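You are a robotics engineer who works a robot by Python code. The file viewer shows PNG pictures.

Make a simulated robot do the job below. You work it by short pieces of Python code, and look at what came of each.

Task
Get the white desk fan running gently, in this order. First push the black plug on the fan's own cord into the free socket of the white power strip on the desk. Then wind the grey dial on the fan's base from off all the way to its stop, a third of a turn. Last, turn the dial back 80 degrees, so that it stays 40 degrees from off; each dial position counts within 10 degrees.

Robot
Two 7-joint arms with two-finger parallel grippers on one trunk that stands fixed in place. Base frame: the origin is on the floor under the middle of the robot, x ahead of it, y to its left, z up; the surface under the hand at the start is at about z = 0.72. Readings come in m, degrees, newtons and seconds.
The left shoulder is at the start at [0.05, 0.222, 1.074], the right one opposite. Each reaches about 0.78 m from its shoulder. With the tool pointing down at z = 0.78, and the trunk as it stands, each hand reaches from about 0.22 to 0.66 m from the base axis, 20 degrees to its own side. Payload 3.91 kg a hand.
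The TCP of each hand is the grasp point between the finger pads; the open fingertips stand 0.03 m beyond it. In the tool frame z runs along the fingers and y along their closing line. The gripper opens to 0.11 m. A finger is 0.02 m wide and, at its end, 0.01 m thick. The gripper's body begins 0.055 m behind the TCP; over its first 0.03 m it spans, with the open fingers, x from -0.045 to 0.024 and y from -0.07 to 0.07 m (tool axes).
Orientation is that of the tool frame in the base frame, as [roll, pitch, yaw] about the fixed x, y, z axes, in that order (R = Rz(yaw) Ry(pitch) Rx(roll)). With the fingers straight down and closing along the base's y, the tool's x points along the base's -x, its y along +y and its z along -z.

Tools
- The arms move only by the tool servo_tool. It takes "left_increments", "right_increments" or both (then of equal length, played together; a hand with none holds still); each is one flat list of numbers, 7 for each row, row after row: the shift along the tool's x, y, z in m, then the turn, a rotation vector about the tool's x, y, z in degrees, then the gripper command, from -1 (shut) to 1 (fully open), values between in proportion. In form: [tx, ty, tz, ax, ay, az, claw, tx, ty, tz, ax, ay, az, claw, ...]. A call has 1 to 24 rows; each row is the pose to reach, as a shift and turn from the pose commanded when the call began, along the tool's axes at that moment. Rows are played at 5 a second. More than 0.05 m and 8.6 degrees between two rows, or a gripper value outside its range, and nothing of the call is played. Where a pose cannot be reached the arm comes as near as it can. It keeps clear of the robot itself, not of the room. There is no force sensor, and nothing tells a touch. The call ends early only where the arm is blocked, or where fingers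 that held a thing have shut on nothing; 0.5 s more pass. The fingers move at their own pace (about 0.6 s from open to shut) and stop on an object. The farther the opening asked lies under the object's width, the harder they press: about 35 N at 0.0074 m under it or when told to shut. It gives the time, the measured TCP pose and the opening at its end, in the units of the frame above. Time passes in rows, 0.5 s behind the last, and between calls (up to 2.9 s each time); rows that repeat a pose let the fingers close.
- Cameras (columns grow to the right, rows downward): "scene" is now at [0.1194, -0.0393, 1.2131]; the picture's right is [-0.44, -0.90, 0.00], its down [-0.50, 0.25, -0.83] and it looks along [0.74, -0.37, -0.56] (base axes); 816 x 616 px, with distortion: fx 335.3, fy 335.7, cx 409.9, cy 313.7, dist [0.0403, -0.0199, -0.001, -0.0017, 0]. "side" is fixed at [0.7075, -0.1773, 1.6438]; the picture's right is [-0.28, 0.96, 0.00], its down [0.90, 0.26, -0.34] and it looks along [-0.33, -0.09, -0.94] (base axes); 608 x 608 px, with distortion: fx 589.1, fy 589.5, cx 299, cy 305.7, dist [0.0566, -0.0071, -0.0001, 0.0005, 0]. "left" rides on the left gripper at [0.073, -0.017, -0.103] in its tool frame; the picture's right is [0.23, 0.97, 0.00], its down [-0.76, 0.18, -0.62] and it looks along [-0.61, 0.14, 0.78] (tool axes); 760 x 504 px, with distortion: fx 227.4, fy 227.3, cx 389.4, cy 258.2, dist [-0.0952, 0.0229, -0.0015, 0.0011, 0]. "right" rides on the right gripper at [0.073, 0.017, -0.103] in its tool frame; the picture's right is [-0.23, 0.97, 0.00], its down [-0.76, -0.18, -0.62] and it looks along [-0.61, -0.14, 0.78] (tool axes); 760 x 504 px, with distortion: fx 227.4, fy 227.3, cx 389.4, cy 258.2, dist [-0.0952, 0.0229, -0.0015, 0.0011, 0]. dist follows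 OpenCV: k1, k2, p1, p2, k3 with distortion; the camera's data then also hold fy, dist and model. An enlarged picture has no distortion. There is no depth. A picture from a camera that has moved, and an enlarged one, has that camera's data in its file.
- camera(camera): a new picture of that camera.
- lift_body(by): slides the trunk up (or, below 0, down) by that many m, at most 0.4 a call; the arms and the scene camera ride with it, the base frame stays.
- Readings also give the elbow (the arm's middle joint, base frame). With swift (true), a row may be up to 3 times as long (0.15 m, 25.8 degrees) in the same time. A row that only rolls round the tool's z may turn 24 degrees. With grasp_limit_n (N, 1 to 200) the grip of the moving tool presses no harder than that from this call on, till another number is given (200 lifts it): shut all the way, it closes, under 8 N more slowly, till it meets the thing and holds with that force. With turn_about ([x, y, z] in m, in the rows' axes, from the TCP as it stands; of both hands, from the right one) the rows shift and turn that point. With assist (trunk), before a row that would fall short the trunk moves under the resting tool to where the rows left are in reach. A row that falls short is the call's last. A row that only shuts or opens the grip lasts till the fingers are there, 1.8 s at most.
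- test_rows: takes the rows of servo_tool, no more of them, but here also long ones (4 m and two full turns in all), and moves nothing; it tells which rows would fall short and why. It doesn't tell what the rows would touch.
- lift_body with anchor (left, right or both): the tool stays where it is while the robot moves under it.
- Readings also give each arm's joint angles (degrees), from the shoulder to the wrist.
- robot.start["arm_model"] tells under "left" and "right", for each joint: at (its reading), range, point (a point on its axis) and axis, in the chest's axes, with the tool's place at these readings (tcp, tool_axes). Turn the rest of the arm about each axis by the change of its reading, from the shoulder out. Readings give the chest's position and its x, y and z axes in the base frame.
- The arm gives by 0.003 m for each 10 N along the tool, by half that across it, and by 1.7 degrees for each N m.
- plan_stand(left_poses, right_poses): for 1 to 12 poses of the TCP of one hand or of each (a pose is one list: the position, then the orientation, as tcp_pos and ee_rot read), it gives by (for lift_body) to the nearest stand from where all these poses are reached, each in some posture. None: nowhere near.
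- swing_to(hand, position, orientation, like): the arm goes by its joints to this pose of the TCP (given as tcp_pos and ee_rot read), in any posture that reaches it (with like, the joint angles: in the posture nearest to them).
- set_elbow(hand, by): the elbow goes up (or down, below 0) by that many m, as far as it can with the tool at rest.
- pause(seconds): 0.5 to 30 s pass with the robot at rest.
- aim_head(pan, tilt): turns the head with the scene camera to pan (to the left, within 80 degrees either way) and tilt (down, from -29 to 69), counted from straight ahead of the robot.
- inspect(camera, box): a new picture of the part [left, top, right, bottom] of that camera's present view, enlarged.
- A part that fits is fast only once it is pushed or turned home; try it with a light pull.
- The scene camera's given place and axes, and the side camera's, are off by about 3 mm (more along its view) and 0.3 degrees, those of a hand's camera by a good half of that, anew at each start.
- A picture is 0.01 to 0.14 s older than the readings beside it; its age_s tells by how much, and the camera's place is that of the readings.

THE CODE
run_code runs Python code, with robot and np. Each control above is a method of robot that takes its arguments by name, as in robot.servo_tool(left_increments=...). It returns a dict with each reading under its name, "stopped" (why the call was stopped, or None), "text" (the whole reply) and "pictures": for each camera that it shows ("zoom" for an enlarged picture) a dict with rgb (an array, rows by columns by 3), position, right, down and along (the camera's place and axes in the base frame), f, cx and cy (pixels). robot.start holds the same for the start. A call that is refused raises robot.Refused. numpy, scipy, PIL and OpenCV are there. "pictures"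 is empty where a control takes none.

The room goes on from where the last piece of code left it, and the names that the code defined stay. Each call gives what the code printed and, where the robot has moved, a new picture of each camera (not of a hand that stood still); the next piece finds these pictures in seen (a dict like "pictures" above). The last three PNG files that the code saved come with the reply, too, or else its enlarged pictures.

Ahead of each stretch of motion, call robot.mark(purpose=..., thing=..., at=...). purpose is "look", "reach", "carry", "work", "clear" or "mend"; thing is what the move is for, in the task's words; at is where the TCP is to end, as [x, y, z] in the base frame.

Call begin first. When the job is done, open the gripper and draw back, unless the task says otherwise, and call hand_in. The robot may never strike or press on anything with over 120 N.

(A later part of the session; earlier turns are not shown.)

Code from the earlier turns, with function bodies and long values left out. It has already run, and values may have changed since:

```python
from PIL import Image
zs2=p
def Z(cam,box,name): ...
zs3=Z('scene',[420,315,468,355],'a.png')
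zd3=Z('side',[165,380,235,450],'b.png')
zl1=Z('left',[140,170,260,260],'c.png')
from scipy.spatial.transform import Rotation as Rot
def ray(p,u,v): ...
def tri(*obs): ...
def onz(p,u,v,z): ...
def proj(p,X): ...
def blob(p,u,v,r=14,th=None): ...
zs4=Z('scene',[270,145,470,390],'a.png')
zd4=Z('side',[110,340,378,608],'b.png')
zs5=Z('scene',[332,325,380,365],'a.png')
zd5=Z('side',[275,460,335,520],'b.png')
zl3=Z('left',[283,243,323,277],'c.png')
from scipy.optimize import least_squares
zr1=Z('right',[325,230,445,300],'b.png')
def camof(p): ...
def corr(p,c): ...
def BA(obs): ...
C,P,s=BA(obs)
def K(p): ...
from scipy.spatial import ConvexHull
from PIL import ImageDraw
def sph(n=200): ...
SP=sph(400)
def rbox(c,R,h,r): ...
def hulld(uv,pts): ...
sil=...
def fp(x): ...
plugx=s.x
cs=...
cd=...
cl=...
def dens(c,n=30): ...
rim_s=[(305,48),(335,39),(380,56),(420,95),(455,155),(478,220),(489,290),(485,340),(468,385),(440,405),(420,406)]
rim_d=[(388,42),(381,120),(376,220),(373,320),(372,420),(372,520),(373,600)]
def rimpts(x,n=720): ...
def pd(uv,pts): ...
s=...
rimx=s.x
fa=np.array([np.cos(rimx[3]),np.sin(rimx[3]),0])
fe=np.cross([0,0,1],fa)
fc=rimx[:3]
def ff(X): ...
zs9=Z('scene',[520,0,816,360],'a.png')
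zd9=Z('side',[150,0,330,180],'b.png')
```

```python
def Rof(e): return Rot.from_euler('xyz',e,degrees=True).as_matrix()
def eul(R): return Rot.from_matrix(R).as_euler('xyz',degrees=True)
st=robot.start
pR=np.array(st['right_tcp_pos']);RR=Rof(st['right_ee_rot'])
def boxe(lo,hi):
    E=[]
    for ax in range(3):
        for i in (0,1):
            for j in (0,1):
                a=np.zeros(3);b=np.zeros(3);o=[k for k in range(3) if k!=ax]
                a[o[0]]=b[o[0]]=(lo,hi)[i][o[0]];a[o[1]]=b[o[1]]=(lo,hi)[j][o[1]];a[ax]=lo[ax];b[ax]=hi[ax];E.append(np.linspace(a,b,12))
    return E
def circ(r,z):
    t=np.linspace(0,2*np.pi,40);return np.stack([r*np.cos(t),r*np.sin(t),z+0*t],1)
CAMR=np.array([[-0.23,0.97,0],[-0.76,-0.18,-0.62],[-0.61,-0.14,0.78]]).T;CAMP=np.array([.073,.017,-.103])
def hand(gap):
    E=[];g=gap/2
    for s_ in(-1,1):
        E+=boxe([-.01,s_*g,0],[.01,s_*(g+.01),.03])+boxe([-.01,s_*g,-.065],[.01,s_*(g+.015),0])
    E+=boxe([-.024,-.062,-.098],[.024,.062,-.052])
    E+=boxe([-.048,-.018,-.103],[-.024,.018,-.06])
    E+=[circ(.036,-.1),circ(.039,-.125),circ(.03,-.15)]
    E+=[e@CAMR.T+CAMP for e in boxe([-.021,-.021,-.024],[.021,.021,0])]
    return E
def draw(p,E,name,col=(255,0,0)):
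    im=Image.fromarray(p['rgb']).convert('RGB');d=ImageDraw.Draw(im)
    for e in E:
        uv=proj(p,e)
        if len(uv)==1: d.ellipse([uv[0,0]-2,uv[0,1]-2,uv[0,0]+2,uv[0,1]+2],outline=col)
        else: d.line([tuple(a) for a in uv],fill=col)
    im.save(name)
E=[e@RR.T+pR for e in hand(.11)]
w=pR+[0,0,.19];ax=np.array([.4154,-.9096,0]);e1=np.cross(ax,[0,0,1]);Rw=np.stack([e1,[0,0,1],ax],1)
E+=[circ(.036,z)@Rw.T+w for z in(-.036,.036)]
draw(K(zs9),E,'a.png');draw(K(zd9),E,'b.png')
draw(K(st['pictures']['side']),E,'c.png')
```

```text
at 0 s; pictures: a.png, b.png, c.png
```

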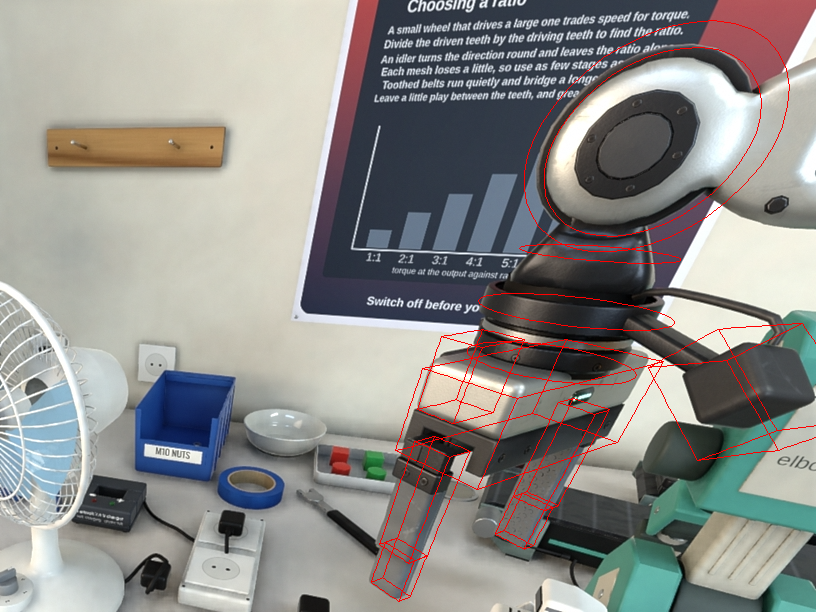

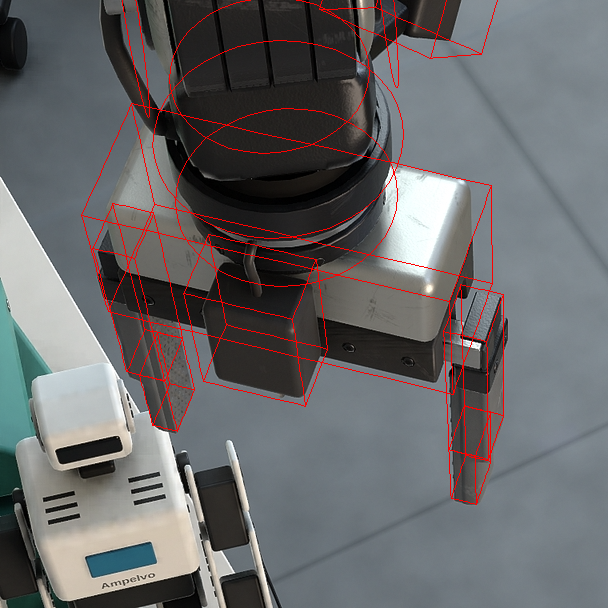

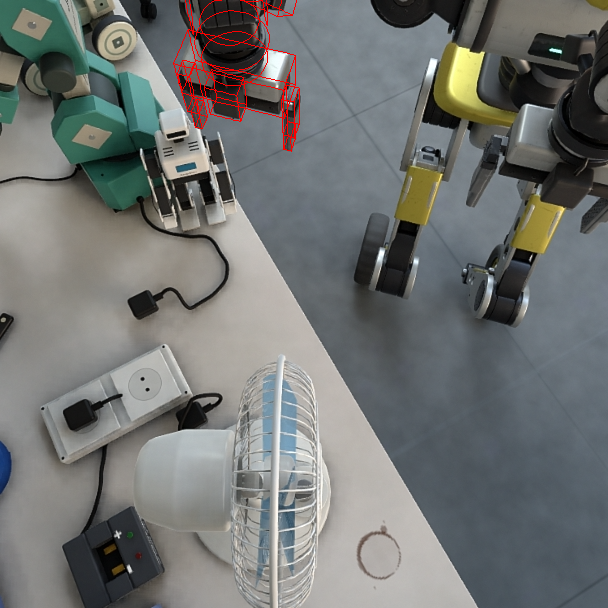

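```python
S0=K(st['pictures']['scene']);D0=K(st['pictures']['side']);R0=K(st['pictures']['right']);L0=K(st['pictures']['left'])
print('toy head',tri((S0,697,358),(D0,174,120),(R0,250,178)))
print('teal motor',tri((S0,757,262),(D0,56,72)))
print('teal elbow',tri((S0,800,262),(D0,35,30)))
print('desk edge',[onz(D0,*uv,.72) for uv in [(238,205),(477,605)]],[onz(S0,*uv,.72) for uv in [(125,352),(780,535)]])
for uv in [(408,420),(444,420),(407,450),(449,450),(403,470),(455,470),(430,483)]:
    o,d=ray(K(zs4),*uv);t=((fc-o)@fe)/(d@fe);print(uv,ff(o+t*d))
# base outline
bs=[(88,330),(95,385),(130,440),(200,493),(290,521),(390,530),(490,518),(590,487),(670,430),(710,360),(718,300)]
for uv in bs: print(ff(onz(K(zs2),*uv,.724)),end=' ')
print()
# pedestal top outline and knob outlines
def fitc(p,pts,z):
    X=np.array([onz(p,*uv,z)[:2] for uv in pts]);s=least_squares(lambda x:np.linalg.norm(X-x[:2],axis=1)-x[2],[*X.mean(0),.02]);return s.x,np.abs(s.fun).max()
print('ped',fitc(K(zs5),[(141,345),(175,265),(240,212),(520,182),(600,225),(638,300),(600,400),(500,462),(380,480),(250,460),(170,410)],.7552))
print('knob',fitc(K(zs5),[(277,330),(295,362),(335,382),(385,387),(440,376),(485,348),(503,308)],.7552))
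print('knob',fitc(K(zl3),[(305,205),(325,190),(355,184),(390,190),(420,207),(438,230),(442,255)],.7552))
```

```text
toy head (array([ 0.2414, -0.4966,  0.9358]), array([0.0034, 0.0014, 0.0037]))
teal motor (array([ 0.278 , -0.623 ,  1.0257]), array([0.003, 0.003]))
teal elbow (array([ 0.2436, -0.6573,  1.0381]), array([0.0114, 0.0114]))
desk edge [array([ 0.236 , -0.4263,  0.72  ]), array([0.7452, 0.0895, 0.72  ])] [array([0.9174, 0.2666, 0.72  ]), array([ 0.0852, -0.5744,  0.72  ])]
(408, 420) [-0.0184  0.      0.8173]
(444, 420) [-0.0557  0.      0.8008]
(407, 450) [-0.015   0.      0.7877]
(449, 450) [-0.0596  0.      0.7664]
(403, 470) [-0.0093  0.      0.769 ]
(455, 470) [-0.0654  0.      0.7409]
(430, 483) [-0.0367  0.      0.7405]
[ 0.0518 -0.0573  0.724 ] [ 0.0643 -0.0317  0.724 ] [ 0.0694 -0.0018  0.724 ] [0.0657 0.0327 0.724 ] [0.0518 0.0607 0.724 ] [0.0314 0.0834 0.724 ] [0.0057 0.0991 0.724 ] [-0.0257  0.1088  0.724 ] [-0.0614  0.106   0.724 ] [-0.0939  0.0897  0.724 ] [-0.1172  0.0689  0.724 ] 
ped (array([ 0.6705, -0.1824,  0.0348]), np.float64(0.0009631527669357737))
knob (array([ 0.6716, -0.1823,  0.0159]), np.float64(0.00010809387464284087))
knob (array([ 0.672 , -0.1826,  0.0165]), np.float64(0.00018031037957918702))
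at 0 s; pictures: none, as the robot has not moved
```

```python
AM=st['arm_model']
def rod(a,t):
    Kx=np.array([[0,-a[2],a[1]],[a[2],0,-a[0]],[-a[1],a[0],0]]);return np.eye(3)+np.sin(t)*Kx+(1-np.cos(t))*Kx@Kx
AMn={h:{k:np.array(v,float) for k,v in AM[h].items()} for h in AM}
for h in AMn: AMn[h]['axis']/=np.linalg.norm(AMn[h]['axis'],axis=1)[:,None]
def FK(h,q,cz=1.074):
    m=AMn[h];R=np.eye(3);t=np.array([0.0001,-0.0006,cz]);pts=[];axs=[]
    for i in range(7):
        pts.append(R@m['point'][i]+t);axs.append(R@m['axis'][i])
        Ri=rod(m['axis'][i],np.radians(q[i]-m['at'][i]));t=t+R@(m['point'][i]-Ri@m['point'][i]);R=R@Ri
    return R@m['tcp']+t,R@m['tool_axes'].T,np.array(pts),np.array(axs)
m=AMn['right'];print(np.linalg.norm(m['point'][3]-m['point'][1]),np.linalg.norm(m['point'][5]-m['point'][3]))
for e in (2,10,20,30,40,50,60):
    q=m['at'].copy();q[3]=e;_,_,pts,_=FK('right',q);print(e,np.linalg.norm(pts[5]-pts[1]))
def sdbox(X,c,yaw,h):
    d=np.abs((X-c)@Rot.from_euler('z',yaw,degrees=True).as_matrix())-h
    return np.linalg.norm(np.maximum(d,0),axis=1)+np.minimum(d.max(1),0)
def sd2(a,b,r=0):
    d=np.stack([a+r,b+r],1);return np.linalg.norm(np.maximum(d,0),axis=1)+np.minimum(d.max(1),0)-r
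DIAL=np.array([.6717,-.1823,.7554])
def world(X):
    Y=X-fc;a=Y@fa;e=Y@fe;z=X[:,2];rr=np.hypot(e,Y[:,2]);rb=np.hypot(a+.038,e);rd=np.linalg.norm(X[:,:2]-DIAL[:2],axis=1)
    return {'cage':sd2(np.abs(a)-.046,rr-.136,.03),'motor':sd2(np.abs(a+.1)-.056,rr-.053,.02),
     'neck':sd2(rb-np.interp(z,[.74,.755,.775,.8],[.035,.028,.022,.02]),np.abs(z-.83)-.11),
     'yoke':sd2(np.hypot(a+.07,e)-.035,np.abs(z-.9)-.07),
     'base':sd2(rb-.109,z-np.interp(rb,[0,.03,.07,.109],[.756,.754,.746,.733])),'ped':sd2(rd-.036,z-.7554),
     'desk':sd2(z-.72,-((X[:,0]-.236)*.7117-(X[:,1]+.4263)*.7025)-.005),
     'strip':sdbox(X,[.6225,-.494,.736],-45,[.104,.047,.016]),'plug2':sdbox(X,[.6575,-.529,.764],-45,[.02,.018,.012]),
     'toy':sdbox(X,[.255,-.5,.84],-45,[.06,.08,.125]),'teal':sdbox(X,[.2,-.72,.92],0,[.15,.14,.2])}
def gridbox(lo,hi,s=.006):
    g=[np.linspace(min(a,b),max(a,b),max(2,int(abs(b-a)/s)+2)) for a,b in zip(lo,hi)]
    G=np.stack(np.meshgrid(*g,indexing='ij'),-1);mk=np.ones(G.shape[:3],bool);mk[1:-1,1:-1,1:-1]=False;return G[mk]
_hp={}
def handpts(gap):
    k=round(gap,3)
    if k not in _hp:
        g=gap/2
        _hp[k]={'fing':np.concatenate([gridbox([-.01,s_*g,0.005],[.01,s_*(g+.01),.03]) for s_ in(-1,1)]+[gridbox([-.011,s_*g,-.065],[.011,s_*(g+.015),0.005]) for s_ in(-1,1)]),
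        'body':np.concatenate([gridbox([-.024,-.058,-.098],[.024,.058,-.053],.01),circ(.035,-.1),circ(.037,-.113),circ(.037,-.127),circ(.03,-.15)]),
        'box':gridbox([-.046,-.017,-.103],[-.024,.017,-.06],.01),
        'cam':gridbox([-.016,-.016,-.025],[.016,.016,0.002],.01)@CAMR.T+CAMP}
    return _hp[k]
def clear(p,R,gap,q=None,cz=None,h='right',n=4,skip=()):
    res=[]
    parts={k:(v@R.T+p,0) for k,v in handpts(gap).items()}
    if q is None: parts['wrist']=((p-.19*R[:,2])[None],.048)
    else:
        _,_,pts,axs=FK(h,q,cz);ax=axs[5];e1=axs[4];e2=np.cross(ax,e1);Rw=np.stack([e1,e2,ax],1)
        parts['wrist']=(np.concatenate([circ(.037,z)@Rw.T+pts[5] for z in(-.036,-.018,0,.018,.036)]),0)
        parts['fore']=(np.linspace(pts[4],pts[5]+(pts[4]-pts[5])*.2,10),.04)
        parts['elbow']=(np.concatenate([np.linspace(pts[3],pts[4],4),np.linspace(pts[2],pts[3],6)]),.055)
    for k,(X,r) in parts.items():
        for o,d in world(X).items():
            if (k,o) not in skip: res.append((round(float(d.min()-r),4),k,o))
    return sorted(res)[:n]
def Rtool(th,el,up=False):
    # th: direction from the TCP to the hand's body; el: elevation of the body; up: camera on the upper side
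    th,el=np.radians([th,el]);z=-np.array([np.cos(th)*np.cos(el),np.sin(th)*np.cos(el),np.sin(el)])
    y=np.array([np.sin(th),-np.cos(th),0])*(-1 if up else 1);return np.stack([np.cross(y,z),y,z],1)
print(eul(Rtool(180,90)))
PL=plugx[:3].copy();SO=(P['holeL']+P['holeR'])/2
for el in (90,85,80,75,70,65):
    R=Rtool(135,el);p=PL-.02*R[:,2];p2=SO+[0,0,.0118]-.02*R[:,2]
    print(el,p,[np.linalg.norm((x-.19*R[:,2])[:2]-[.05,-.2228]).round(3) for x in(p,p2)],clear(p,R,.055),clear(p+[0,0,.05],R,.055,n=2))
    print(robot.plan_stand(right_poses=[list(x)+list(eul(R)) for x in(p,p+[0,0,.06],p2,p2+[0,0,.04])])['text'])
```

```text
0.298317364563312 0.2887443332777286
2 0.5863055534823397
10 0.5869552462863197
20 0.5837480959612268
30 0.5760994809585838
40 0.5640676609867812
50 0.5477442882781479
60 0.5272537179511178
[180.   0. 180.]
90 [ 0.6154 -0.3727  0.7699] [np.float64(0.585), np.float64(0.587)] [(-0.0037, 'fing', 'strip'), (0.005, 'wrist', 'motor'), (0.0064, 'fing', 'base'), (0.0199, 'fing', 'desk')] [(0.0023, 'cam', 'cage'), (0.0052, 'wrist', 'motor')]
by: None
85 [ 0.6141 -0.3714  0.7699] [np.float64(0.569), np.float64(0.57)] [(-0.0037, 'fing', 'strip'), (0.0057, 'fing', 'base'), (0.0139, 'wrist', 'motor'), (0.0191, 'fing', 'desk')] [(0.0037, 'cam', 'cage'), (0.0138, 'wrist', 'motor')]
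by: None
80 [ 0.6129 -0.3702  0.7696] [np.float64(0.554), np.float64(0.553)] [(-0.0037, 'fing', 'strip'), (0.005, 'fing', 'base'), (0.0182, 'wrist', 'cage'), (0.0183, 'fing', 'desk')] [(0.0055, 'cam', 'cage'), (0.018, 'wrist', 'cage')]
by: -0.1
75 [ 0.6117 -0.369   0.7692] [np.float64(0.539), np.float64(0.537)] [(-0.0037, 'fing', 'strip'), (0.0044, 'fing', 'base'), (0.0058, 'wrist', 'cage'), (0.0177, 'fing', 'desk')] [(0.005, 'wrist', 'cage'), (0.0079, 'cam', 'cage')]
by: -0.1
70 [ 0.6105 -0.3678  0.7687] [np.float64(0.524), np.float64(0.521)] [(-0.0037, 'fing', 'strip'), (-0.0037, 'wrist', 'cage'), (0.004, 'fing', 'base'), (0.0171, 'fing', 'desk')] [(-0.0058, 'wrist', 'cage'), (0.014, 'body', 'cage')]
by: -0.1
65 [ 0.6094 -0.3667  0.7681] [np.float64(0.51), np.float64(0.505)] [(-0.0092, 'wrist', 'cage'), (-0.0037, 'fing', 'strip'), (0.0036, 'fing', 'base'), (0.0166, 'fing', 'desk')] [(-0.0135, 'wrist', 'cage'), (0.0097, 'body', 'cage')]
by: -0.1
at 0 s; pictures: scene, side
```

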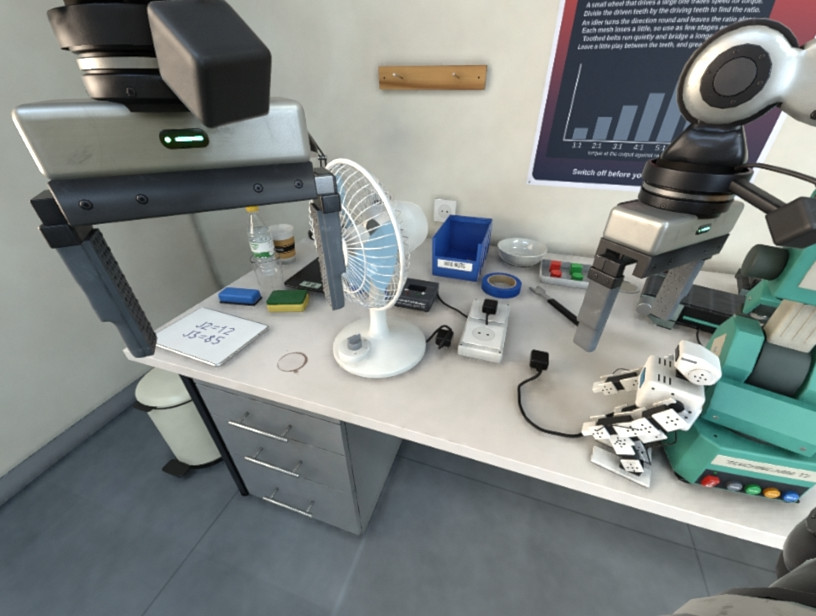

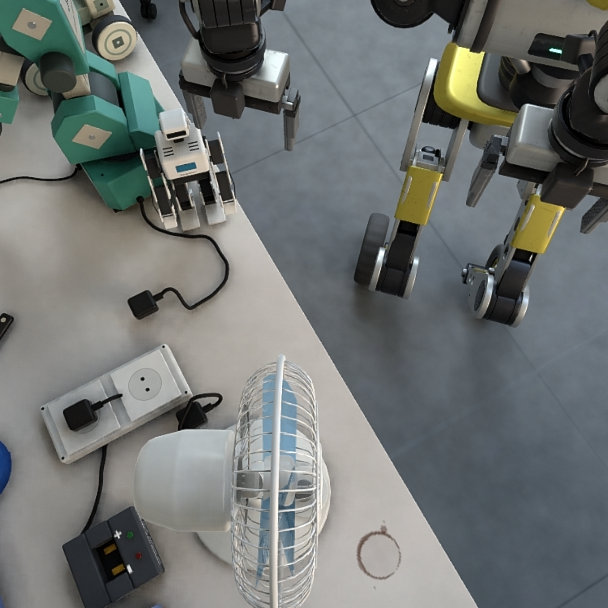

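```python
def dialpose(th,el,up=False,zc=.758,s_=.003,D=None):
    D=DIAL if D is None else D
    R=Rtool(th,el,up);hd=np.array([np.cos(np.radians(th)),np.sin(np.radians(th)),0])
    corner=np.array([D[0],D[1],zc])-s_*hd
    return corner-R@np.array([-.01 if up else .01,0,.03]),R
for up,els in ((False,(20,25,30,35,40)),(True,(5,10,15))):
  for el in els:
    print('up',up,'el',el)
    for th in (100,105,110,115,120,130,160,180,195,210,220,225,230,235,240):
        p,R=dialpose(th,el,up);w=p-.19*R[:,2]
        print('  ',th,np.linalg.norm(w[:2]-[.05,-.2228]).round(3),round(w[2],3),clear(p,R,.032,n=3,skip=(('fing','ped'),('fing','base'))))
```

```text
ck'), (0.0149, 'body', 'cage')]
   210 0.466 0.877 [(-0.001, 'box', 'cage'), (0.0088, 'fing', 'neck'), (0.0097, 'body', 'yoke')]
   220 0.488 0.877 [(-0.0043, 'box', 'cage'), (0.0002, 'body', 'yoke'), (0.0038, 'body', 'neck')]
   225 0.501 0.877 [(-0.0048, 'box', 'cage'), (-0.0034, 'body', 'yoke'), (-0.0013, 'body', 'neck')]
   230 0.514 0.877 [(-0.0079, 'body', 'yoke'), (-0.0055, 'body', 'neck'), (-0.0055, 'box', 'cage')]
   235 0.528 0.877 [(-0.0124, 'body', 'yoke'), (-0.0105, 'body', 'neck'), (-0.0057, 'box', 'cage')]
   240 0.543 0.877 [(-0.0169, 'body', 'yoke'), (-0.0145, 'body', 'neck'), (-0.0059, 'fing', 'neck')]
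up False el 35
   100 0.628 0.892 [(0.0246, 'box', 'cage'), (0.03, 'fing', 'neck'), (0.038, 'fing', 'desk')]
   105 0.613 0.892 [(0.0253, 'box', 'cage'), (0.0314, 'fing', 'neck'), (0.038, 'fing', 'desk')]
   110 0.598 0.892 [(0.0245, 'box', 'cage'), (0.0297, 'fing', 'neck'), (0.038, 'fing', 'desk')]
   115 0.583 0.892 [(0.023, 'box', 'cage'), (0.0282, 'fing', 'neck'), (0.038, 'fing', 'desk')]
   120 0.568 0.892 [(0.0214, 'box', 'cage'), (0.0268, 'fing', 'neck'), (0.038, 'fing', 'desk')]
   130 0.54 0.892 [(0.0177, 'box', 'cage'), (0.0228, 'fing', 'neck'), (0.0355, 'body', 'cage')]
   160 0.471 0.892 [(0.0055, 'box', 'cage'), (0.014, 'fing', 'neck'), (0.0234, 'body', 'cage')]
   180 0.452 0.892 [(-0.0039, 'box', 'cage'), (0.0101, 'body', 'cage'), (0.0129, 'fing', 'neck')]
   195 0.456 0.892 [(-0.0083, 'box', 'cage'), (0.0023, 'body', 'cage'), (0.0112, 'wrist', 'cage')]
   210 0.475 0.892 [(-0.0122, 'box', 'cage'), (-0.0012, 'body', 'cage'), (0.0053, 'wrist', 'cage')]
   220 0.495 0.892 [(-0.0156, 'box', 'cage'), (-0.0051, 'body', 'cage'), (-0.0035, 'body', 'yoke')]
   225 0.507 0.892 [(-0.0159, 'box', 'cage'), (-0.0084, 'body', 'yoke'), (-0.0077, 'body', 'neck')]
   230 0.519 0.892 [(-0.0166, 'box', 'cage'), (-0.0129, 'body', 'yoke'), (-0.0113, 'body', 'neck')]
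   235 0.533 0.892 [(-0.0179, 'body', 'yoke'), (-0.0169, 'box', 'cage'), (-0.0166, 'body', 'neck')]
   240 0.547 0.892 [(-0.0229, 'body', 'yoke'), (-0.0175, 'body', 'neck'), (-0.0166, 'box', 'cage')]
up False el 40
   100 0.626 0.907 [(0.0154, 'box', 'cage'), (0.0283, 'fing', 'neck'), (0.0347, 'body', 'cage')]
   105 0.612 0.907 [(0.0161, 'box', 'cage'), (0.0298, 'fing', 'neck'), (0.0351, 'body', 'cage')]
   110 0.598 0.907 [(0.0153, 'box', 'cage'), (0.0281, 'fing', 'neck'), (0.0346, 'body', 'cage')]
   115 0.584 0.907 [(0.0139, 'box', 'cage'), (0.0265, 'fing', 'neck'), (0.0335, 'body', 'cage')]
   120 0.571 0.907 [(0.0124, 'box', 'cage'), (0.0251, 'fing', 'neck'), (0.0319, 'body', 'cage')]
   130 0.544 0.907 [(0.009, 'box', 'cage'), (0.0211, 'fing', 'neck'), (0.0283, 'body', 'cage')]
   160 0.482 0.907 [(-0.0023, 'box', 'cage'), (0.0129, 'fing', 'neck'), (0.0133, 'body', 'cage')]
   180 0.464 0.907 [(-0.0137, 'box', 'cage'), (-0.0016, 'body', 'cage'), (0.0063, 'wrist', 'cage')]
   195 0.468 0.907 [(-0.0196, 'box', 'cage'), (-0.0102, 'body', 'cage'), (-0.0063, 'wrist', 'cage')]
   210 0.485 0.907 [(-0.023, 'box', 'cage'), (-0.0138, 'body', 'cage'), (-0.0122, 'wrist', 'cage')]
   220 0.504 0.907 [(-0.0261, 'box', 'cage'), (-0.0181, 'body', 'cage'), (-0.0158, 'wrist', 'cage')]
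   225 0.514 0.907 [(-0.0266, 'box', 'cage'), (-0.0196, 'body', 'cage'), (-0.0148, 'wrist', 'cage')]
   230 0.526 0.907 [(-0.0275, 'box', 'cage'), (-0.0198, 'body', 'cage'), (-0.0156, 'body', 'neck')]
   235 0.538 0.907 [(-0.0268, 'box', 'cage'), (-0.0199, 'body', 'cage'), (-0.0182, 'body', 'yoke')]
   240 0.551 0.907 [(-0.0282, 'box', 'cage'), (-0.0238, 'body', 'yoke'), (-0.0188, 'body', 'cage')]
up True el 5
   100 0.637 0.787 [(0.01, 'box', 'desk'), (0.0237, 'body', 'desk'), (0.0263, 'wrist', 'desk')]
   105 0.618 0.787 [(0.01, 'box', 'desk'), (0.0237, 'body', 'desk'), (0.0312, 'wrist', 'desk')]
   110 0.599 0.787 [(0.01, 'box', 'desk'), (0.0237, 'body', 'desk'), (0.0361, 'fing', 'neck')]
   115 0.581 0.787 [(0.01, 'box', 'desk'), (0.0237, 'body', 'desk'), (0.0347, 'fing', 'neck')]
   120 0.562 0.787 [(0.01, 'box', 'desk'), (0.0237, 'body', 'desk'), (0.0333, 'fing', 'neck')]
   130 0.525 0.787 [(0.01, 'box', 'desk'), (0.0237, 'body', 'desk'), (0.0293, 'fing', 'neck')]
   160 0.435 0.787 [(0.01, 'box', 'desk'), (0.0173, 'fing', 'neck'), (0.0205, 'body', 'base')]
   180 0.408 0.787 [(0.0072, 'box', 'base'), (0.01, 'box', 'desk'), (0.0129, 'fing', 'neck')]
   195 0.414 0.787 [(-0.0054, 'box', 'base'), (0.0089, 'body', 'base'), (0.01, 'box', 'desk')]
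   210 0.44 0.787 [(-0.0107, 'box', 'base'), (0.004, 'body', 'base'), (0.006, 'fing', 'neck')]
   220 0.467 0.787 [(-0.0144, 'box', 'base'), (0.0018, 'body', 'base'), (0.0018, 'fing', 'neck')]
   225 0.483 0.787 [(-0.0162, 'box', 'base'), (-0.0007, 'fing', 'neck'), (0.0008, 'body', 'base')]
   230 0.499 0.787 [(-0.0173, 'box', 'base'), (-0.0036, 'fing', 'neck'), (-0.0001, 'body', 'base')]
   235 0.516 0.787 [(-0.0185, 'box', 'base'), (-0.0069, 'fing', 'neck'), (-0.001, 'body', 'base')]
   240 0.534 0.787 [(-0.0196, 'box', 'base'), (-0.0109, 'fing', 'neck'), (-0.0044, 'wrist', 'strip')]
up True el 10
   100 0.636 0.806 [(0.0182, 'box', 'desk'), (0.0361, 'body', 'desk'), (0.0363, 'fing', 'neck')]
   105 0.618 0.806 [(0.0182, 'box', 'desk'), (0.0361, 'body', 'desk'), (0.0375, 'fing', 'neck')]
   110 0.599 0.806 [(0.0182, 'box', 'desk'), (0.0361, 'body', 'desk'), (0.0361, 'fing', 'neck')]
   115 0.581 0.806 [(0.0182, 'box', 'desk'), (0.0347, 'fing', 'neck'), (0.0361, 'body', 'desk')]
   120 0.562 0.806 [(0.0182, 'box', 'desk'), (0.0333, 'fing', 'neck'), (0.0361, 'body', 'desk')]
   130 0.526 0.806 [(0.0182, 'box', 'desk'), (0.0293, 'fing', 'neck'), (0.0361, 'body', 'desk')]
   160 0.437 0.806 [(0.0173, 'fing', 'neck'), (0.0182, 'box', 'desk'), (0.026, 'box', 'base')]
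   180 0.412 0.806 [(0.0105, 'box', 'base'), (0.0129, 'fing', 'neck'), (0.0182, 'box', 'desk')]
   195 0.417 0.806 [(0.0034, 'box', 'base'), (0.0114, 'cam', 'cage'), (0.0128, 'fing', 'neck')]
   210 0.443 0.806 [(-0.0019, 'box', 'base'), (0.0066, 'cam', 'cage'), (0.0066, 'fing', 'neck')]
   220 0.469 0.806 [(-0.0056, 'box', 'base'), (0.0026, 'fing', 'neck'), (0.0027, 'cam', 'cage')]
   225 0.484 0.806 [(-0.0075, 'box', 'base'), (0.0002, 'fing', 'neck'), (0.0027, 'cam', 'cage')]
   230 0.501 0.806 [(-0.0088, 'box', 'base'), (-0.0025, 'fing', 'neck'), (0.0035, 'cam', 'cage')]
   235 0.518 0.806 [(-0.0099, 'box', 'base'), (-0.0058, 'fing', 'neck'), (0.0049, 'cam', 'cage')]
   240 0.535 0.806 [(-0.0111, 'box', 'base'), (-0.0095, 'fing', 'neck'), (0.0055, 'body', 'base')]
up True el 15
   100 0.635 0.825 [(0.0265, 'box', 'desk'), (0.0363, 'fing', 'neck'), (0.038, 'fing', 'desk')]
   105 0.617 0.825 [(0.0265, 'box', 'desk'), (0.0375, 'fing', 'neck'), (0.038, 'fing', 'desk')]
   110 0.599 0.825 [(0.0265, 'box', 'desk'), (0.0361, 'fing', 'neck'), (0.038, 'fing', 'desk')]
   115 0.581 0.825 [(0.0265, 'box', 'desk'), (0.0347, 'fing', 'neck'), (0.038, 'fing', 'desk')]
   120 0.563 0.825 [(0.0265, 'box', 'desk'), (0.0333, 'fing', 'neck'), (0.038, 'fing', 'desk')]
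   130 0.528 0.825 [(0.0265, 'box', 'desk'), (0.0293, 'fing', 'neck'), (0.038, 'fing', 'desk')]
   160 0.442 0.825 [(0.0173, 'fing', 'neck'), (0.0212, 'cam', 'cage'), (0.0265, 'box', 'desk')]
   180 0.417 0.825 [(0.0046, 'cam', 'cage'), (0.0129, 'fing', 'neck'), (0.017, 'box', 'base')]
   195 0.422 0.825 [(-0.0041, 'cam', 'cage'), (0.0121, 'box', 'base'), (0.0128, 'fing', 'neck')]
   210 0.447 0.825 [(-0.009, 'cam', 'cage'), (0.0068, 'box', 'base'), (0.0072, 'fing', 'neck')]
   220 0.472 0.825 [(-0.0127, 'cam', 'cage'), (0.0031, 'box', 'base'), (0.0034, 'fing', 'neck')]
   225 0.487 0.825 [(-0.0116, 'cam', 'cage'), (0.0012, 'box', 'base'), (0.0012, 'fing', 'neck')]
   230 0.503 0.825 [(-0.0099, 'cam', 'cage'), (-0.0015, 'fing', 'neck'), (-0.0002, 'box', 'base')]
   235 0.519 0.825 [(-0.008, 'cam', 'cage'), (-0.0045, 'fing', 'neck'), (-0.0014, 'box', 'base')]
   240 0.536 0.825 [(-0.0082, 'fing', 'neck'), (-0.005, 'cam', 'cage'), (-0.0025, 'box', 'base')]
at 0 s; pictures: none, as the robot has not moved
```

```python
for el in (20,22,24,26):
    print('el',el)
    for th in (120,125,160,185,195,200,205):
        p,R=dialpose(th,el);w=p-.19*R[:,2]
        print('  ',th,np.linalg.norm(w[:2]-[.05,-.2228]).round(3),round(w[2],3),clear(p,R,.032,n=3,skip=(('fing','ped'),('fing','base'))))
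for t0 in (118,120,123,126):
    print(t0,robot.plan_stand(right_poses=[list(dialpose(t,23)[0])+list(eul(dialpose(t,23)[1])) for t in (t0,140,160,175,185,t0+80)])['text'])
def IK(p,R,q0,cz,h='right',wq=1e-4):
    lo,hi=AMn[h]['range'].T;q0=np.clip(q0,lo+.01,hi-.01)
    def f(q):
        a,B,_,_=FK(h,q,cz);return np.concatenate([(a-p),.2*Rot.from_matrix(R.T@B).as_rotvec(),wq*np.radians(q-q0)])
    s=least_squares(f,q0,bounds=(lo,hi));return s.x,np.linalg.norm(s.fun[:6])
```

```text
el 20
   120 0.564 0.843 [(0.003, 'cam', 'desk'), (0.0317, 'fing', 'neck'), (0.038, 'fing', 'desk')]
   125 0.547 0.843 [(0.0039, 'cam', 'desk'), (0.03, 'fing', 'neck'), (0.038, 'fing', 'desk')]
   160 0.447 0.843 [(0.0011, 'cam', 'desk'), (0.0173, 'fing', 'neck'), (0.0297, 'box', 'cage')]
   185 0.423 0.843 [(-0.0017, 'cam', 'desk'), (0.0125, 'fing', 'neck'), (0.0212, 'box', 'cage')]
   195 0.428 0.843 [(-0.0017, 'cam', 'desk'), (0.0128, 'fing', 'neck'), (0.02, 'box', 'cage')]
   200 0.434 0.843 [(-0.0017, 'cam', 'desk'), (0.0126, 'fing', 'neck'), (0.0193, 'box', 'cage')]
   205 0.442 0.843 [(-0.0017, 'cam', 'desk'), (0.01, 'fing', 'neck'), (0.0185, 'box', 'cage')]
el 22
   120 0.564 0.85 [(0.0082, 'cam', 'desk'), (0.031, 'fing', 'neck'), (0.038, 'fing', 'desk')]
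   125 0.547 0.85 [(0.0091, 'cam', 'desk'), (0.0293, 'fing', 'neck'), (0.038, 'fing', 'desk')]
   160 0.45 0.85 [(0.0067, 'cam', 'desk'), (0.017, 'fing', 'neck'), (0.0263, 'box', 'cage')]
   185 0.426 0.85 [(0.0042, 'cam', 'desk'), (0.0125, 'fing', 'neck'), (0.0179, 'box', 'cage')]
   195 0.431 0.85 [(0.0042, 'cam', 'desk'), (0.0128, 'fing', 'neck'), (0.0168, 'box', 'cage')]
   200 0.437 0.85 [(0.0042, 'cam', 'desk'), (0.0128, 'fing', 'neck'), (0.0162, 'box', 'cage')]
   205 0.445 0.85 [(0.0042, 'cam', 'desk'), (0.0102, 'fing', 'neck'), (0.0154, 'box', 'cage')]
el 24
   120 0.565 0.857 [(0.0135, 'cam', 'desk'), (0.0304, 'fing', 'neck'), (0.038, 'fing', 'desk')]
   125 0.548 0.857 [(0.0144, 'cam', 'desk'), (0.0286, 'fing', 'neck'), (0.038, 'fing', 'desk')]
   160 0.452 0.857 [(0.0123, 'cam', 'desk'), (0.0165, 'fing', 'neck'), (0.0229, 'box', 'cage')]
   185 0.429 0.857 [(0.01, 'cam', 'desk'), (0.0125, 'fing', 'neck'), (0.0147, 'box', 'cage')]
   195 0.435 0.857 [(0.01, 'cam', 'desk'), (0.0128, 'fing', 'neck'), (0.0137, 'box', 'cage')]
   200 0.44 0.857 [(0.01, 'cam', 'desk'), (0.0129, 'box', 'cage'), (0.0129, 'fing', 'neck')]
   205 0.448 0.857 [(0.01, 'cam', 'desk'), (0.0104, 'fing', 'neck'), (0.012, 'box', 'cage')]
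el 26
   120 0.565 0.863 [(0.019, 'cam', 'desk'), (0.0297, 'fing', 'neck'), (0.0379, 'box', 'cage')]
   125 0.549 0.863 [(0.0197, 'cam', 'desk'), (0.028, 'fing', 'neck'), (0.0359, 'box', 'cage')]
   160 0.455 0.863 [(0.0161, 'fing', 'neck'), (0.018, 'cam', 'desk'), (0.0196, 'box', 'cage')]
   185 0.433 0.863 [(0.0114, 'box', 'cage'), (0.0125, 'fing', 'neck'), (0.0159, 'cam', 'desk')]
   195 0.438 0.863 [(0.0102, 'box', 'cage'), (0.0128, 'fing', 'neck'), (0.0159, 'cam', 'desk')]
   200 0.444 0.863 [(0.0094, 'box', 'cage'), (0.013, 'fing', 'neck'), (0.0159, 'cam', 'desk')]
   205 0.451 0.863 [(0.0084, 'box', 'cage'), (0.0105, 'fing', 'neck'), (0.0159, 'cam', 'desk')]
118 by: None
120 by: None
123 by: -0.2
126 by: -0.2
at 0 s; pictures: scene, side
```

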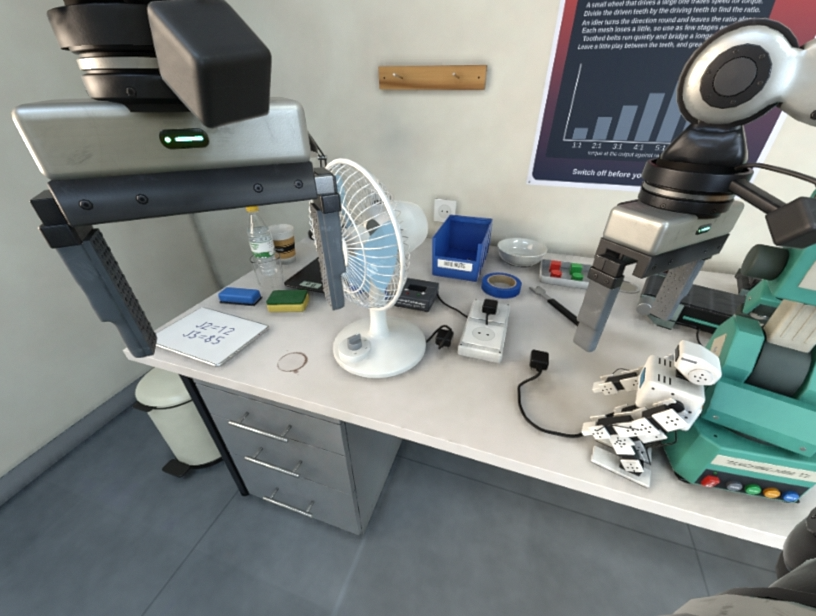

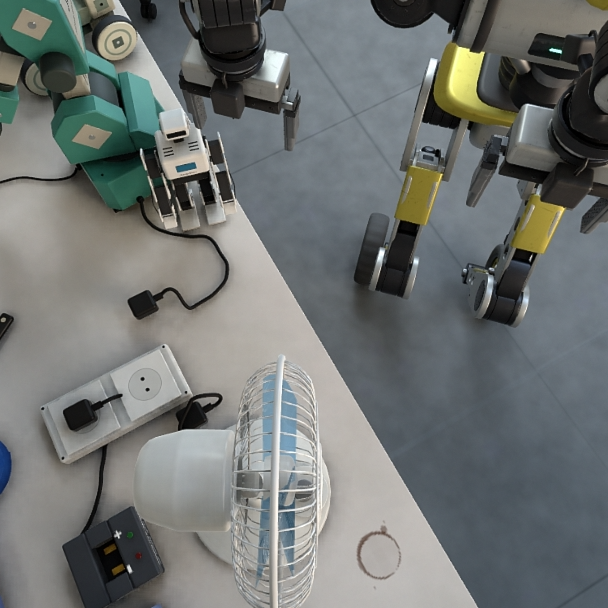

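```python
from scipy.interpolate import PchipInterpolator, CubicSpline
from scipy.spatial.transform import Slerp
_w0=world
def world(X):
    d=_w0(X);Y=X-fc;a=Y@fa;rr=np.hypot(Y@fe,Y[:,2]);d['cageS']=sd2(np.abs(a)-.044,rr-.135);return d
cmd={'p':pR.copy(),'R':RR.copy(),'g':.11}
def claw(g): return float(np.clip(g/.055-1,-1,1))
def rows(poses):
    out=[]
    for p,R,g in poses:
        out+=list(cmd['R'].T@(p-cmd['p']))+list(Rot.from_matrix(cmd['R'].T@R).as_rotvec(degrees=True))+[claw(g)]
    return [float(x) for x in out]
def go(poses,**kw):
    global last
    r=robot.servo_tool(right_increments=rows(poses),**kw);last=r
    cmd['p'],cmd['R'],cmd['g']=np.array(poses[-1][0]),np.array(poses[-1][1]),poses[-1][2]
    print('\n'.join(l for l in r['text'].split('\n') if not l.startswith('left') and not l.startswith('chest axes')));print('stopped',r['stopped'],'err',np.array(r['right_tcp_pos'])-cmd['p'],Rot.from_matrix(Rof(r['right_ee_rot'])@cmd['R'].T).as_rotvec(degrees=True))
    return r
def ease(n): t=np.arange(1,n+1)/n; return .5*t+.5*(3*t*t-2*t**3)
def line(p,R,g,n,p0=None,R0_=None,g0=None):
    p0=cmd['p'] if p0 is None else p0;R0_=cmd['R'] if R0_ is None else R0_;g0=cmd['g'] if g0 is None else g0
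    sl=Slerp([0,1],Rot.from_matrix([R0_,R]))
    return [(p0+(p-p0)*t,sl(min(t,1)).as_matrix(),g0+(g-g0)*t) for t in ease(n)]
U=np.array([1,-1,0])/2**.5;V=np.array([1,1,0])/2**.5;ZZ=np.array([0,0,1.])
Rg=Rtool(135,80);pg=PL-.0235*Rg[:,2];print(pg)
stage=np.array([.548,-.405,.865]);Rs=Rtool(150,80)
path=line(stage+[0,0,.1],Rs,.048,10)
print(robot.test_rows(right_increments=rows(path))['text'])
q=np.array(st['right_joint angles'])
for p,R,g in path:
    q,e=IK(p,R,q,1.074);print(q.round(0),round(e,4),FK('right',q,1.074)[2][3],clear(p,R,g,q,1.074,n=2))
for p,R in [(stage,Rs),(pg+.062*ZZ-.025*V,Rtool(150,80)),(pg+.055*ZZ+.005*U,Rtool(148,80)),(pg+.04*ZZ+.005*U,Rtool(142,80)),(pg+.022*ZZ+.002*U,Rg),(pg,Rg),(pg+.015*ZZ,Rg),(pg+.04*ZZ-.015*V,Rg),(SO+.04*ZZ-.0235*Rg[:,2],Rg),(SO+.012*ZZ-.0235*Rg[:,2],Rg)]:
    q,e=IK(p,R,q,.974);print(q.round(0),round(e,4),FK('right',q,.974)[2][3],clear(p,R,.044,q,.974,n=5,skip=(('fing','desk'),('fing','base'))))
```

```text
[ 0.6125 -0.3698  0.7731]
every row is in reach
[ 19. 120.  -6. 122. 121. -87.  27.] 0.0 [ 0.0218 -0.4825  1.218 ] [(0.0292, 'fing', 'toy'), (0.086, 'elbow', 'teal')]
[ 11. 119.  -0. 119. 119. -85.  30.] 0.0 [ 0.0429 -0.4836  1.2186] [(0.0237, 'fing', 'toy'), (0.083, 'elbow', 'teal')]
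[  1. 121.   4. 114. 119. -80.  31.] 0.0 [ 0.0665 -0.4768  1.2296] [(0.0235, 'fing', 'toy'), (0.0955, 'elbow', 'teal')]
[ -8. 124.   9. 109. 120. -76.  33.] 0.0 [ 0.0937 -0.4672  1.2394] [(0.0393, 'fing', 'toy'), (0.0945, 'body', 'toy')]
[-17. 128.  13. 103. 121. -72.  34.] 0.0 [ 0.1228 -0.4559  1.2454] [(0.0617, 'fing', 'toy'), (0.0941, 'body', 'toy')]
[-25. 131.  16.  96. 122. -69.  35.] 0.0 [ 0.1522 -0.4433  1.2471] [(0.0827, 'fing', 'toy'), (0.0989, 'body', 'toy')]
[-32. 134.  18.  89. 124. -67.  36.] 0.0 [ 0.1799 -0.4307  1.2441] [(0.0824, 'body', 'cageS'), (0.0896, 'fing', 'cageS')]
[-39. 138.  21.  81. 126. -66.  37.] 0.0 [ 0.2046 -0.4184  1.2379] [(0.071, 'body', 'cageS'), (0.0813, 'body', 'cage')]
[-44. 140.  23.  75. 127. -65.  37.] 0.0 [ 0.2248 -0.4078  1.2297] [(0.0608, 'body', 'cageS'), (0.0711, 'body', 'cage')]
[-48. 142.  24.  70. 129. -65.  37.] 0.0 [ 0.2395 -0.3994  1.2221] [(0.0545, 'body', 'cageS'), (0.0638, 'body', 'cage')]
[-48. 142.  24.  70. 129. -65.  37.] 0.0 [ 0.2395 -0.3994  1.1221] [(0.0527, 'body', 'cageS'), (0.0627, 'body', 'cage'), (0.0681, 'wrist', 'cageS'), (0.0774, 'wrist', 'cage'), (0.0791, 'body', 'motor')]
[-63. 146.  38.  54. 124. -69.  37.] 0.0 [ 0.2825 -0.3801  1.0751] [(0.0372, 'body', 'cageS'), (0.0388, 'body', 'cage'), (0.0415, 'body', 'motor'), (0.0417, 'cam', 'cageS'), (0.0484, 'wrist', 'cageS')]
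[-66. 147.  42.  52. 121. -68.  40.] 0.0098 [ 0.2908 -0.3737  1.0649] [(0.0149, 'cam', 'cageS'), (0.0249, 'cam', 'cage'), (0.0257, 'body', 'motor'), (0.0275, 'body', 'cage'), (0.0294, 'body', 'cageS')]
[-66. 147.  40.  55. 121. -65.  48.] 0.0135 [ 0.2907 -0.3742  1.0643] [(0.0092, 'cam', 'cageS'), (0.019, 'cam', 'cage'), (0.0297, 'body', 'cage'), (0.0298, 'fing', 'strip'), (0.0301, 'wrist', 'cageS')]
[-66. 147.  37.  57. 121. -62.  56.] 0.0175 [ 0.2906 -0.3748  1.0637] [(0.0071, 'cam', 'cageS'), (0.0119, 'fing', 'strip'), (0.0145, 'cam', 'cage'), (0.0242, 'wrist', 'cageS'), (0.0257, 'wrist', 'cage')]
[-66. 147.  34.  60. 122. -58.  58.] 0.0218 [ 0.2904 -0.3756  1.0628] [(0.0018, 'fing', 'strip'), (0.0202, 'cam', 'cageS'), (0.022, 'wrist', 'cageS'), (0.0242, 'wrist', 'cage'), (0.0248, 'cam', 'cage')]
[-66. 147.  36.  59. 121. -61.  57.] 0.0181 [ 0.2906 -0.375   1.0634] [(0.0051, 'fing', 'strip'), (0.0116, 'cam', 'cageS'), (0.0173, 'cam', 'cage'), (0.0225, 'wrist', 'cageS'), (0.024, 'wrist', 'cage')]
[-66. 147.  39.  54. 121. -68.  54.] 0.0049 [ 0.2907 -0.3744  1.0642] [(0.0125, 'cam', 'cageS'), (0.0218, 'cam', 'cage'), (0.0298, 'fing', 'strip'), (0.0328, 'wrist', 'cageS'), (0.0349, 'wrist', 'cage')]
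[-66. 144.  32.  47. 128. -68.  42.] 0.0 [ 0.2813 -0.391   1.0593] [(0.0316, 'fing', 'strip'), (0.0369, 'elbow', 'toy'), (0.0663, 'fore', 'toy'), (0.0694, 'fing', 'plug2'), (0.0759, 'wrist', 'motor')]
[-66. 147.  21.  48. 139. -61.  39.] 0.0011 [ 0.2892 -0.379   1.06  ] [(0.0036, 'fing', 'strip'), (0.0406, 'elbow', 'toy'), (0.0682, 'fore', 'toy'), (0.0685, 'fing', 'plug2'), (0.0762, 'wrist', 'motor')]
at 0 s; pictures: scene, side
```

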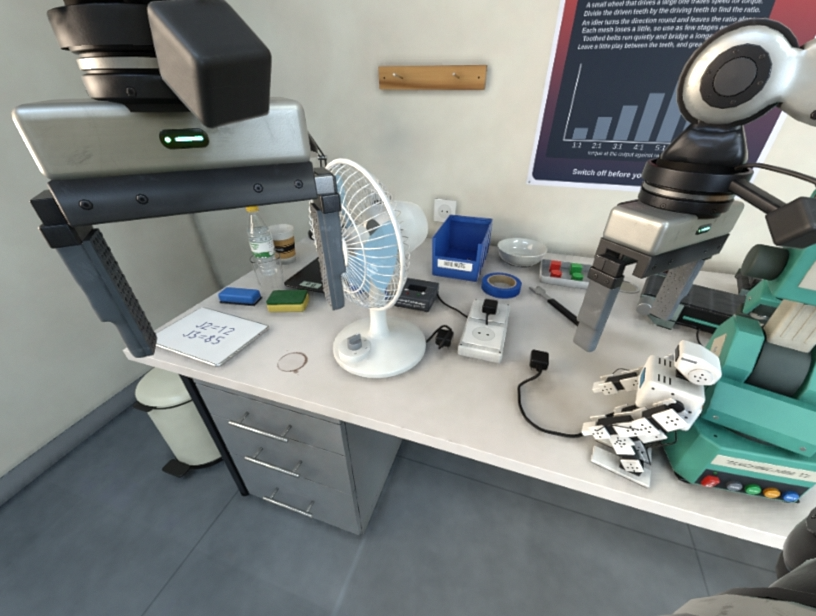

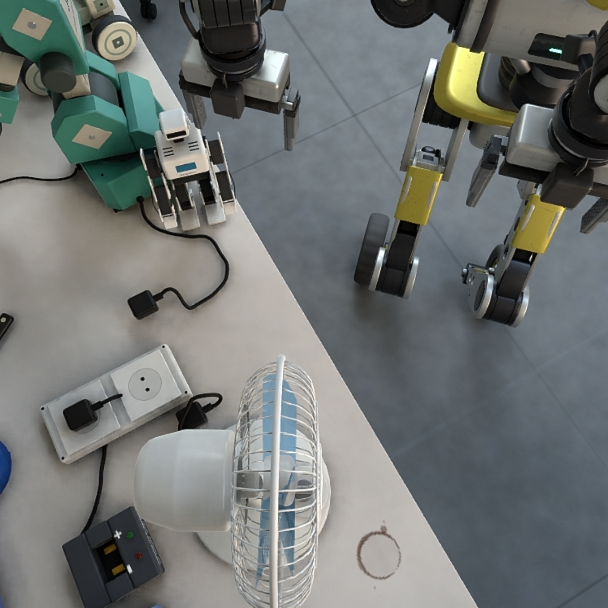

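```python
ch=[(stage+.1*ZZ,Rs,.048),(pg+.155*ZZ,Rtool(148,80),.048),(pg+.1*ZZ,Rg,.048),(SO+.14*ZZ-.0235*Rg[:,2],Rg,.048),(SO+.1*ZZ-.0235*Rg[:,2],Rg,.048)]
print(robot.test_rows(right_increments=rows(ch))['text'])
q0=np.array(st['right_joint angles'])
for q1 in (90,100,110,120):
    qt,e=IK(stage+.1*ZZ,Rs,np.array([q1,40,-(q1-25),70,100,-70,35.]),1.074);print('target',qt.round(0),e)
    for t in np.linspace(0,1,11):
        q=q0+(qt-q0)*t;p,R,pts,_=FK('right',q);print('   ',p.round(3),eul(R).round(0),pts[3].round(3),clear(p,R,.11,q,1.074,n=2))
```

```text
right hand would fall short: row 2, 3, 4, 5 (row 2: joint 1, 2 at its end (1 is at the shoulder); short by 0.009 m and 0.0 degrees; another posture of the arm reaches the last pose; with assist the robot looks for a place from which the rows are in reach)
target [ 94.  53. -81.  70.  81. -95.  45.] 3.1146676990160535e-08
    [ 0.275 -0.377  1.029] [-180.    0. -180.] [ 0.006 -0.481  1.217] [(0.0345, 'fing', 'toy'), (0.0908, 'elbow', 'teal')]
    [ 0.295 -0.403  1.024] [175.   4. 173.] [ 0.006 -0.497  1.182] [(0.0228, 'fing', 'toy'), (0.056, 'elbow', 'teal')]
    [ 0.316 -0.425  1.012] [171.   5. 167.] [ 0.015 -0.51   1.148] [(0.0058, 'fing', 'toy'), (0.0254, 'elbow', 'teal')]
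    [ 0.34  -0.44   0.995] [167.   6. 162.] [ 0.031 -0.517  1.117] [(-0.0144, 'fing', 'toy'), (0.0079, 'elbow', 'teal')]
    [ 0.366 -0.448  0.977] [165.   5. 158.] [ 0.055 -0.521  1.09 ] [(-0.0063, 'fing', 'toy'), (0.0011, 'elbow', 'teal')]
    [ 0.395 -0.449  0.96 ] [164.   4. 156.] [ 0.084 -0.519  1.071] [(0.0009, 'elbow', 'teal'), (0.0124, 'fing', 'toy')]
    [ 0.426 -0.444  0.946] [164.   3. 154.] [ 0.116 -0.513  1.058] [(0.0071, 'elbow', 'teal'), (0.0221, 'fore', 'teal')]
    [ 0.458 -0.435  0.938] [166.   3. 153.] [ 0.15  -0.503  1.054] [(0.0191, 'elbow', 'teal'), (0.0341, 'fore', 'teal')]
    [ 0.489 -0.424  0.937] [170.   4. 152.] [ 0.184 -0.489  1.059] [(0.0363, 'elbow', 'teal'), (0.0387, 'elbow', 'toy')]
    [ 0.52  -0.413  0.946] [174.   6. 151.] [ 0.216 -0.471  1.071] [(0.0511, 'elbow', 'toy'), (0.0544, 'elbow', 'teal')]
    [ 0.548 -0.405  0.965] [180.  10. 150.] [ 0.244 -0.449  1.091] [(0.0488, 'fing', 'cageS'), (0.0545, 'body', 'cageS')]
target [100.  53. -90.  70.  86. -92.  46.] 2.6808347213179124e-08
    [ 0.275 -0.377  1.029] [-180.    0. -180.] [ 0.006 -0.481  1.217] [(0.0345, 'fing', 'toy'), (0.0908, 'elbow', 'teal')]
    [ 0.294 -0.402  1.022] [175.   3. 173.] [ 0.005 -0.497  1.181] [(0.0203, 'fing', 'toy'), (0.0554, 'elbow', 'teal')]
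    [ 0.315 -0.423  1.008] [169.   5. 167.] [ 0.013 -0.51   1.147] [(0.0008, 'fing', 'toy'), (0.0245, 'elbow', 'teal')]
    [ 0.339 -0.436  0.99 ] [165.   4. 162.] [ 0.03  -0.518  1.115] [(-0.0214, 'fing', 'toy'), (0.0074, 'elbow', 'teal')]
    [ 0.365 -0.442  0.97 ] [163.   3. 158.] [ 0.054 -0.521  1.09 ] [(-0.0115, 'fing', 'toy'), (0.0006, 'elbow', 'teal')]
    [ 0.395 -0.441  0.952] [162.   2. 156.] [ 0.083 -0.519  1.071] [(0.001, 'elbow', 'teal'), (0.0075, 'fing', 'toy')]
    [ 0.426 -0.434  0.938] [162.   1. 154.] [ 0.117 -0.513  1.061] [(0.0078, 'elbow', 'teal'), (0.0197, 'body', 'toy')]
    [ 0.458 -0.425  0.93 ] [165.   1. 153.] [ 0.151 -0.503  1.059] [(0.0202, 'elbow', 'teal'), (0.0352, 'fore', 'teal')]
    [ 0.489 -0.415  0.931] [169.   2. 152.] [ 0.185 -0.489  1.067] [(0.0362, 'elbow', 'teal'), (0.0469, 'elbow', 'toy')]
    [ 0.52  -0.408  0.942] [174.   5. 151.] [ 0.215 -0.471  1.083] [(0.0541, 'elbow', 'teal'), (0.0595, 'fing', 'cageS')]
    [ 0.548 -0.405  0.965] [180.  10. 150.] [ 0.241 -0.45   1.106] [(0.0488, 'fing', 'cageS'), (0.0545, 'body', 'cageS')]
target [ 105.   53. -100.   70.   91.  -88.   46.] 2.3342617205154926e-08
    [ 0.275 -0.377  1.029] [-180.    0. -180.] [ 0.006 -0.481  1.217] [(0.0345, 'fing', 'toy'), (0.0908, 'elbow', 'teal')]
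    [ 0.294 -0.401  1.02 ] [174.   3. 172.] [ 0.004 -0.498  1.18 ] [(0.0176, 'fing', 'toy'), (0.0546, 'elbow', 'teal')]
    [ 0.314 -0.42   1.004] [168.   4. 166.] [ 0.012 -0.51   1.145] [(-0.0045, 'fing', 'toy'), (0.0233, 'elbow', 'teal')]
    [ 0.338 -0.431  0.984] [163.   3. 161.] [ 0.029 -0.518  1.113] [(-0.0242, 'fing', 'toy'), (0.0069, 'elbow', 'teal')]
    [ 0.365 -0.434  0.963] [160.   2. 158.] [ 0.054 -0.521  1.088] [(-0.0143, 'fing', 'toy'), (0.0004, 'elbow', 'teal')]
    [ 0.395 -0.43   0.944] [160.   0. 156.] [ 0.085 -0.519  1.071] [(0.0016, 'elbow', 'teal'), (0.0042, 'fing', 'toy')]
    [ 0.427 -0.422  0.93 ] [160.  -1. 155.] [ 0.119 -0.513  1.062] [(0.0092, 'elbow', 'teal'), (0.0207, 'body', 'toy')]
    [ 0.459 -0.412  0.923] [163.  -1. 154.] [ 0.154 -0.502  1.064] [(0.0223, 'elbow', 'teal'), (0.0373, 'fore', 'teal')]
    [ 0.49  -0.405  0.925] [168.   1. 153.] [ 0.187 -0.488  1.075] [(0.037, 'elbow', 'teal'), (0.0546, 'fore', 'teal')]
    [ 0.52  -0.402  0.938] [174.   4. 151.] [ 0.216 -0.47   1.095] [(0.0539, 'fing', 'cageS'), (0.055, 'elbow', 'teal')]
    [ 0.548 -0.405  0.965] [180.  10. 150.] [ 0.239 -0.449  1.123] [(0.0488, 'fing', 'cageS'), (0.0545, 'body', 'cageS')]
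target [ 111.   52. -110.   70.   96.  -85.   46.] 1.8860853236504803e-08
    [ 0.275 -0.377  1.029] [-180.    0. -180.] [ 0.006 -0.481  1.217] [(0.0345, 'fing', 'toy'), (0.0908, 'elbow', 'teal')]
    [ 0.293 -0.4    1.018] [173.   3. 172.] [ 0.003 -0.498  1.179] [(0.0147, 'fing', 'toy'), (0.0535, 'elbow', 'teal')]
    [ 0.314 -0.417  1.   ] [166.   3. 166.] [ 0.011 -0.51   1.143] [(-0.0101, 'fing', 'toy'), (0.0218, 'elbow', 'teal')]
    [ 0.338 -0.425  0.978] [161.   2. 161.] [ 0.029 -0.518  1.111] [(-0.0225, 'fing', 'toy'), (0.0061, 'elbow', 'teal')]
    [ 0.366 -0.425  0.956] [158.   0. 158.] [ 0.055 -0.521  1.086] [(-0.017, 'fing', 'toy'), (0.0005, 'elbow', 'teal')]
    [ 0.397 -0.419  0.936] [157.  -2. 156.] [ 0.087 -0.519  1.07 ] [(0.0004, 'body', 'toy'), (0.0012, 'fing', 'toy')]
    [ 0.428 -0.408  0.922] [158.  -3. 155.] [ 0.122 -0.512  1.064] [(0.0115, 'elbow', 'teal'), (0.0253, 'body', 'toy')]
    [ 0.46  -0.398  0.915] [162.  -2. 154.] [ 0.157 -0.501  1.069] [(0.0239, 'elbow', 'teal'), (0.0404, 'fore', 'teal')]
    [ 0.491 -0.393  0.918] [167.  -0. 153.] [ 0.19  -0.486  1.083] [(0.0388, 'elbow', 'teal'), (0.058, 'fore', 'teal')]
    [ 0.521 -0.394  0.934] [173.   4. 152.] [ 0.217 -0.468  1.107] [(0.0477, 'fing', 'cageS'), (0.0573, 'elbow', 'teal')]
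    [ 0.548 -0.405  0.965] [180.  10. 150.] [ 0.237 -0.446  1.139] [(0.0488, 'fing', 'cageS'), (0.0545, 'body', 'cageS')]
at 0 s; pictures: scene, side
```

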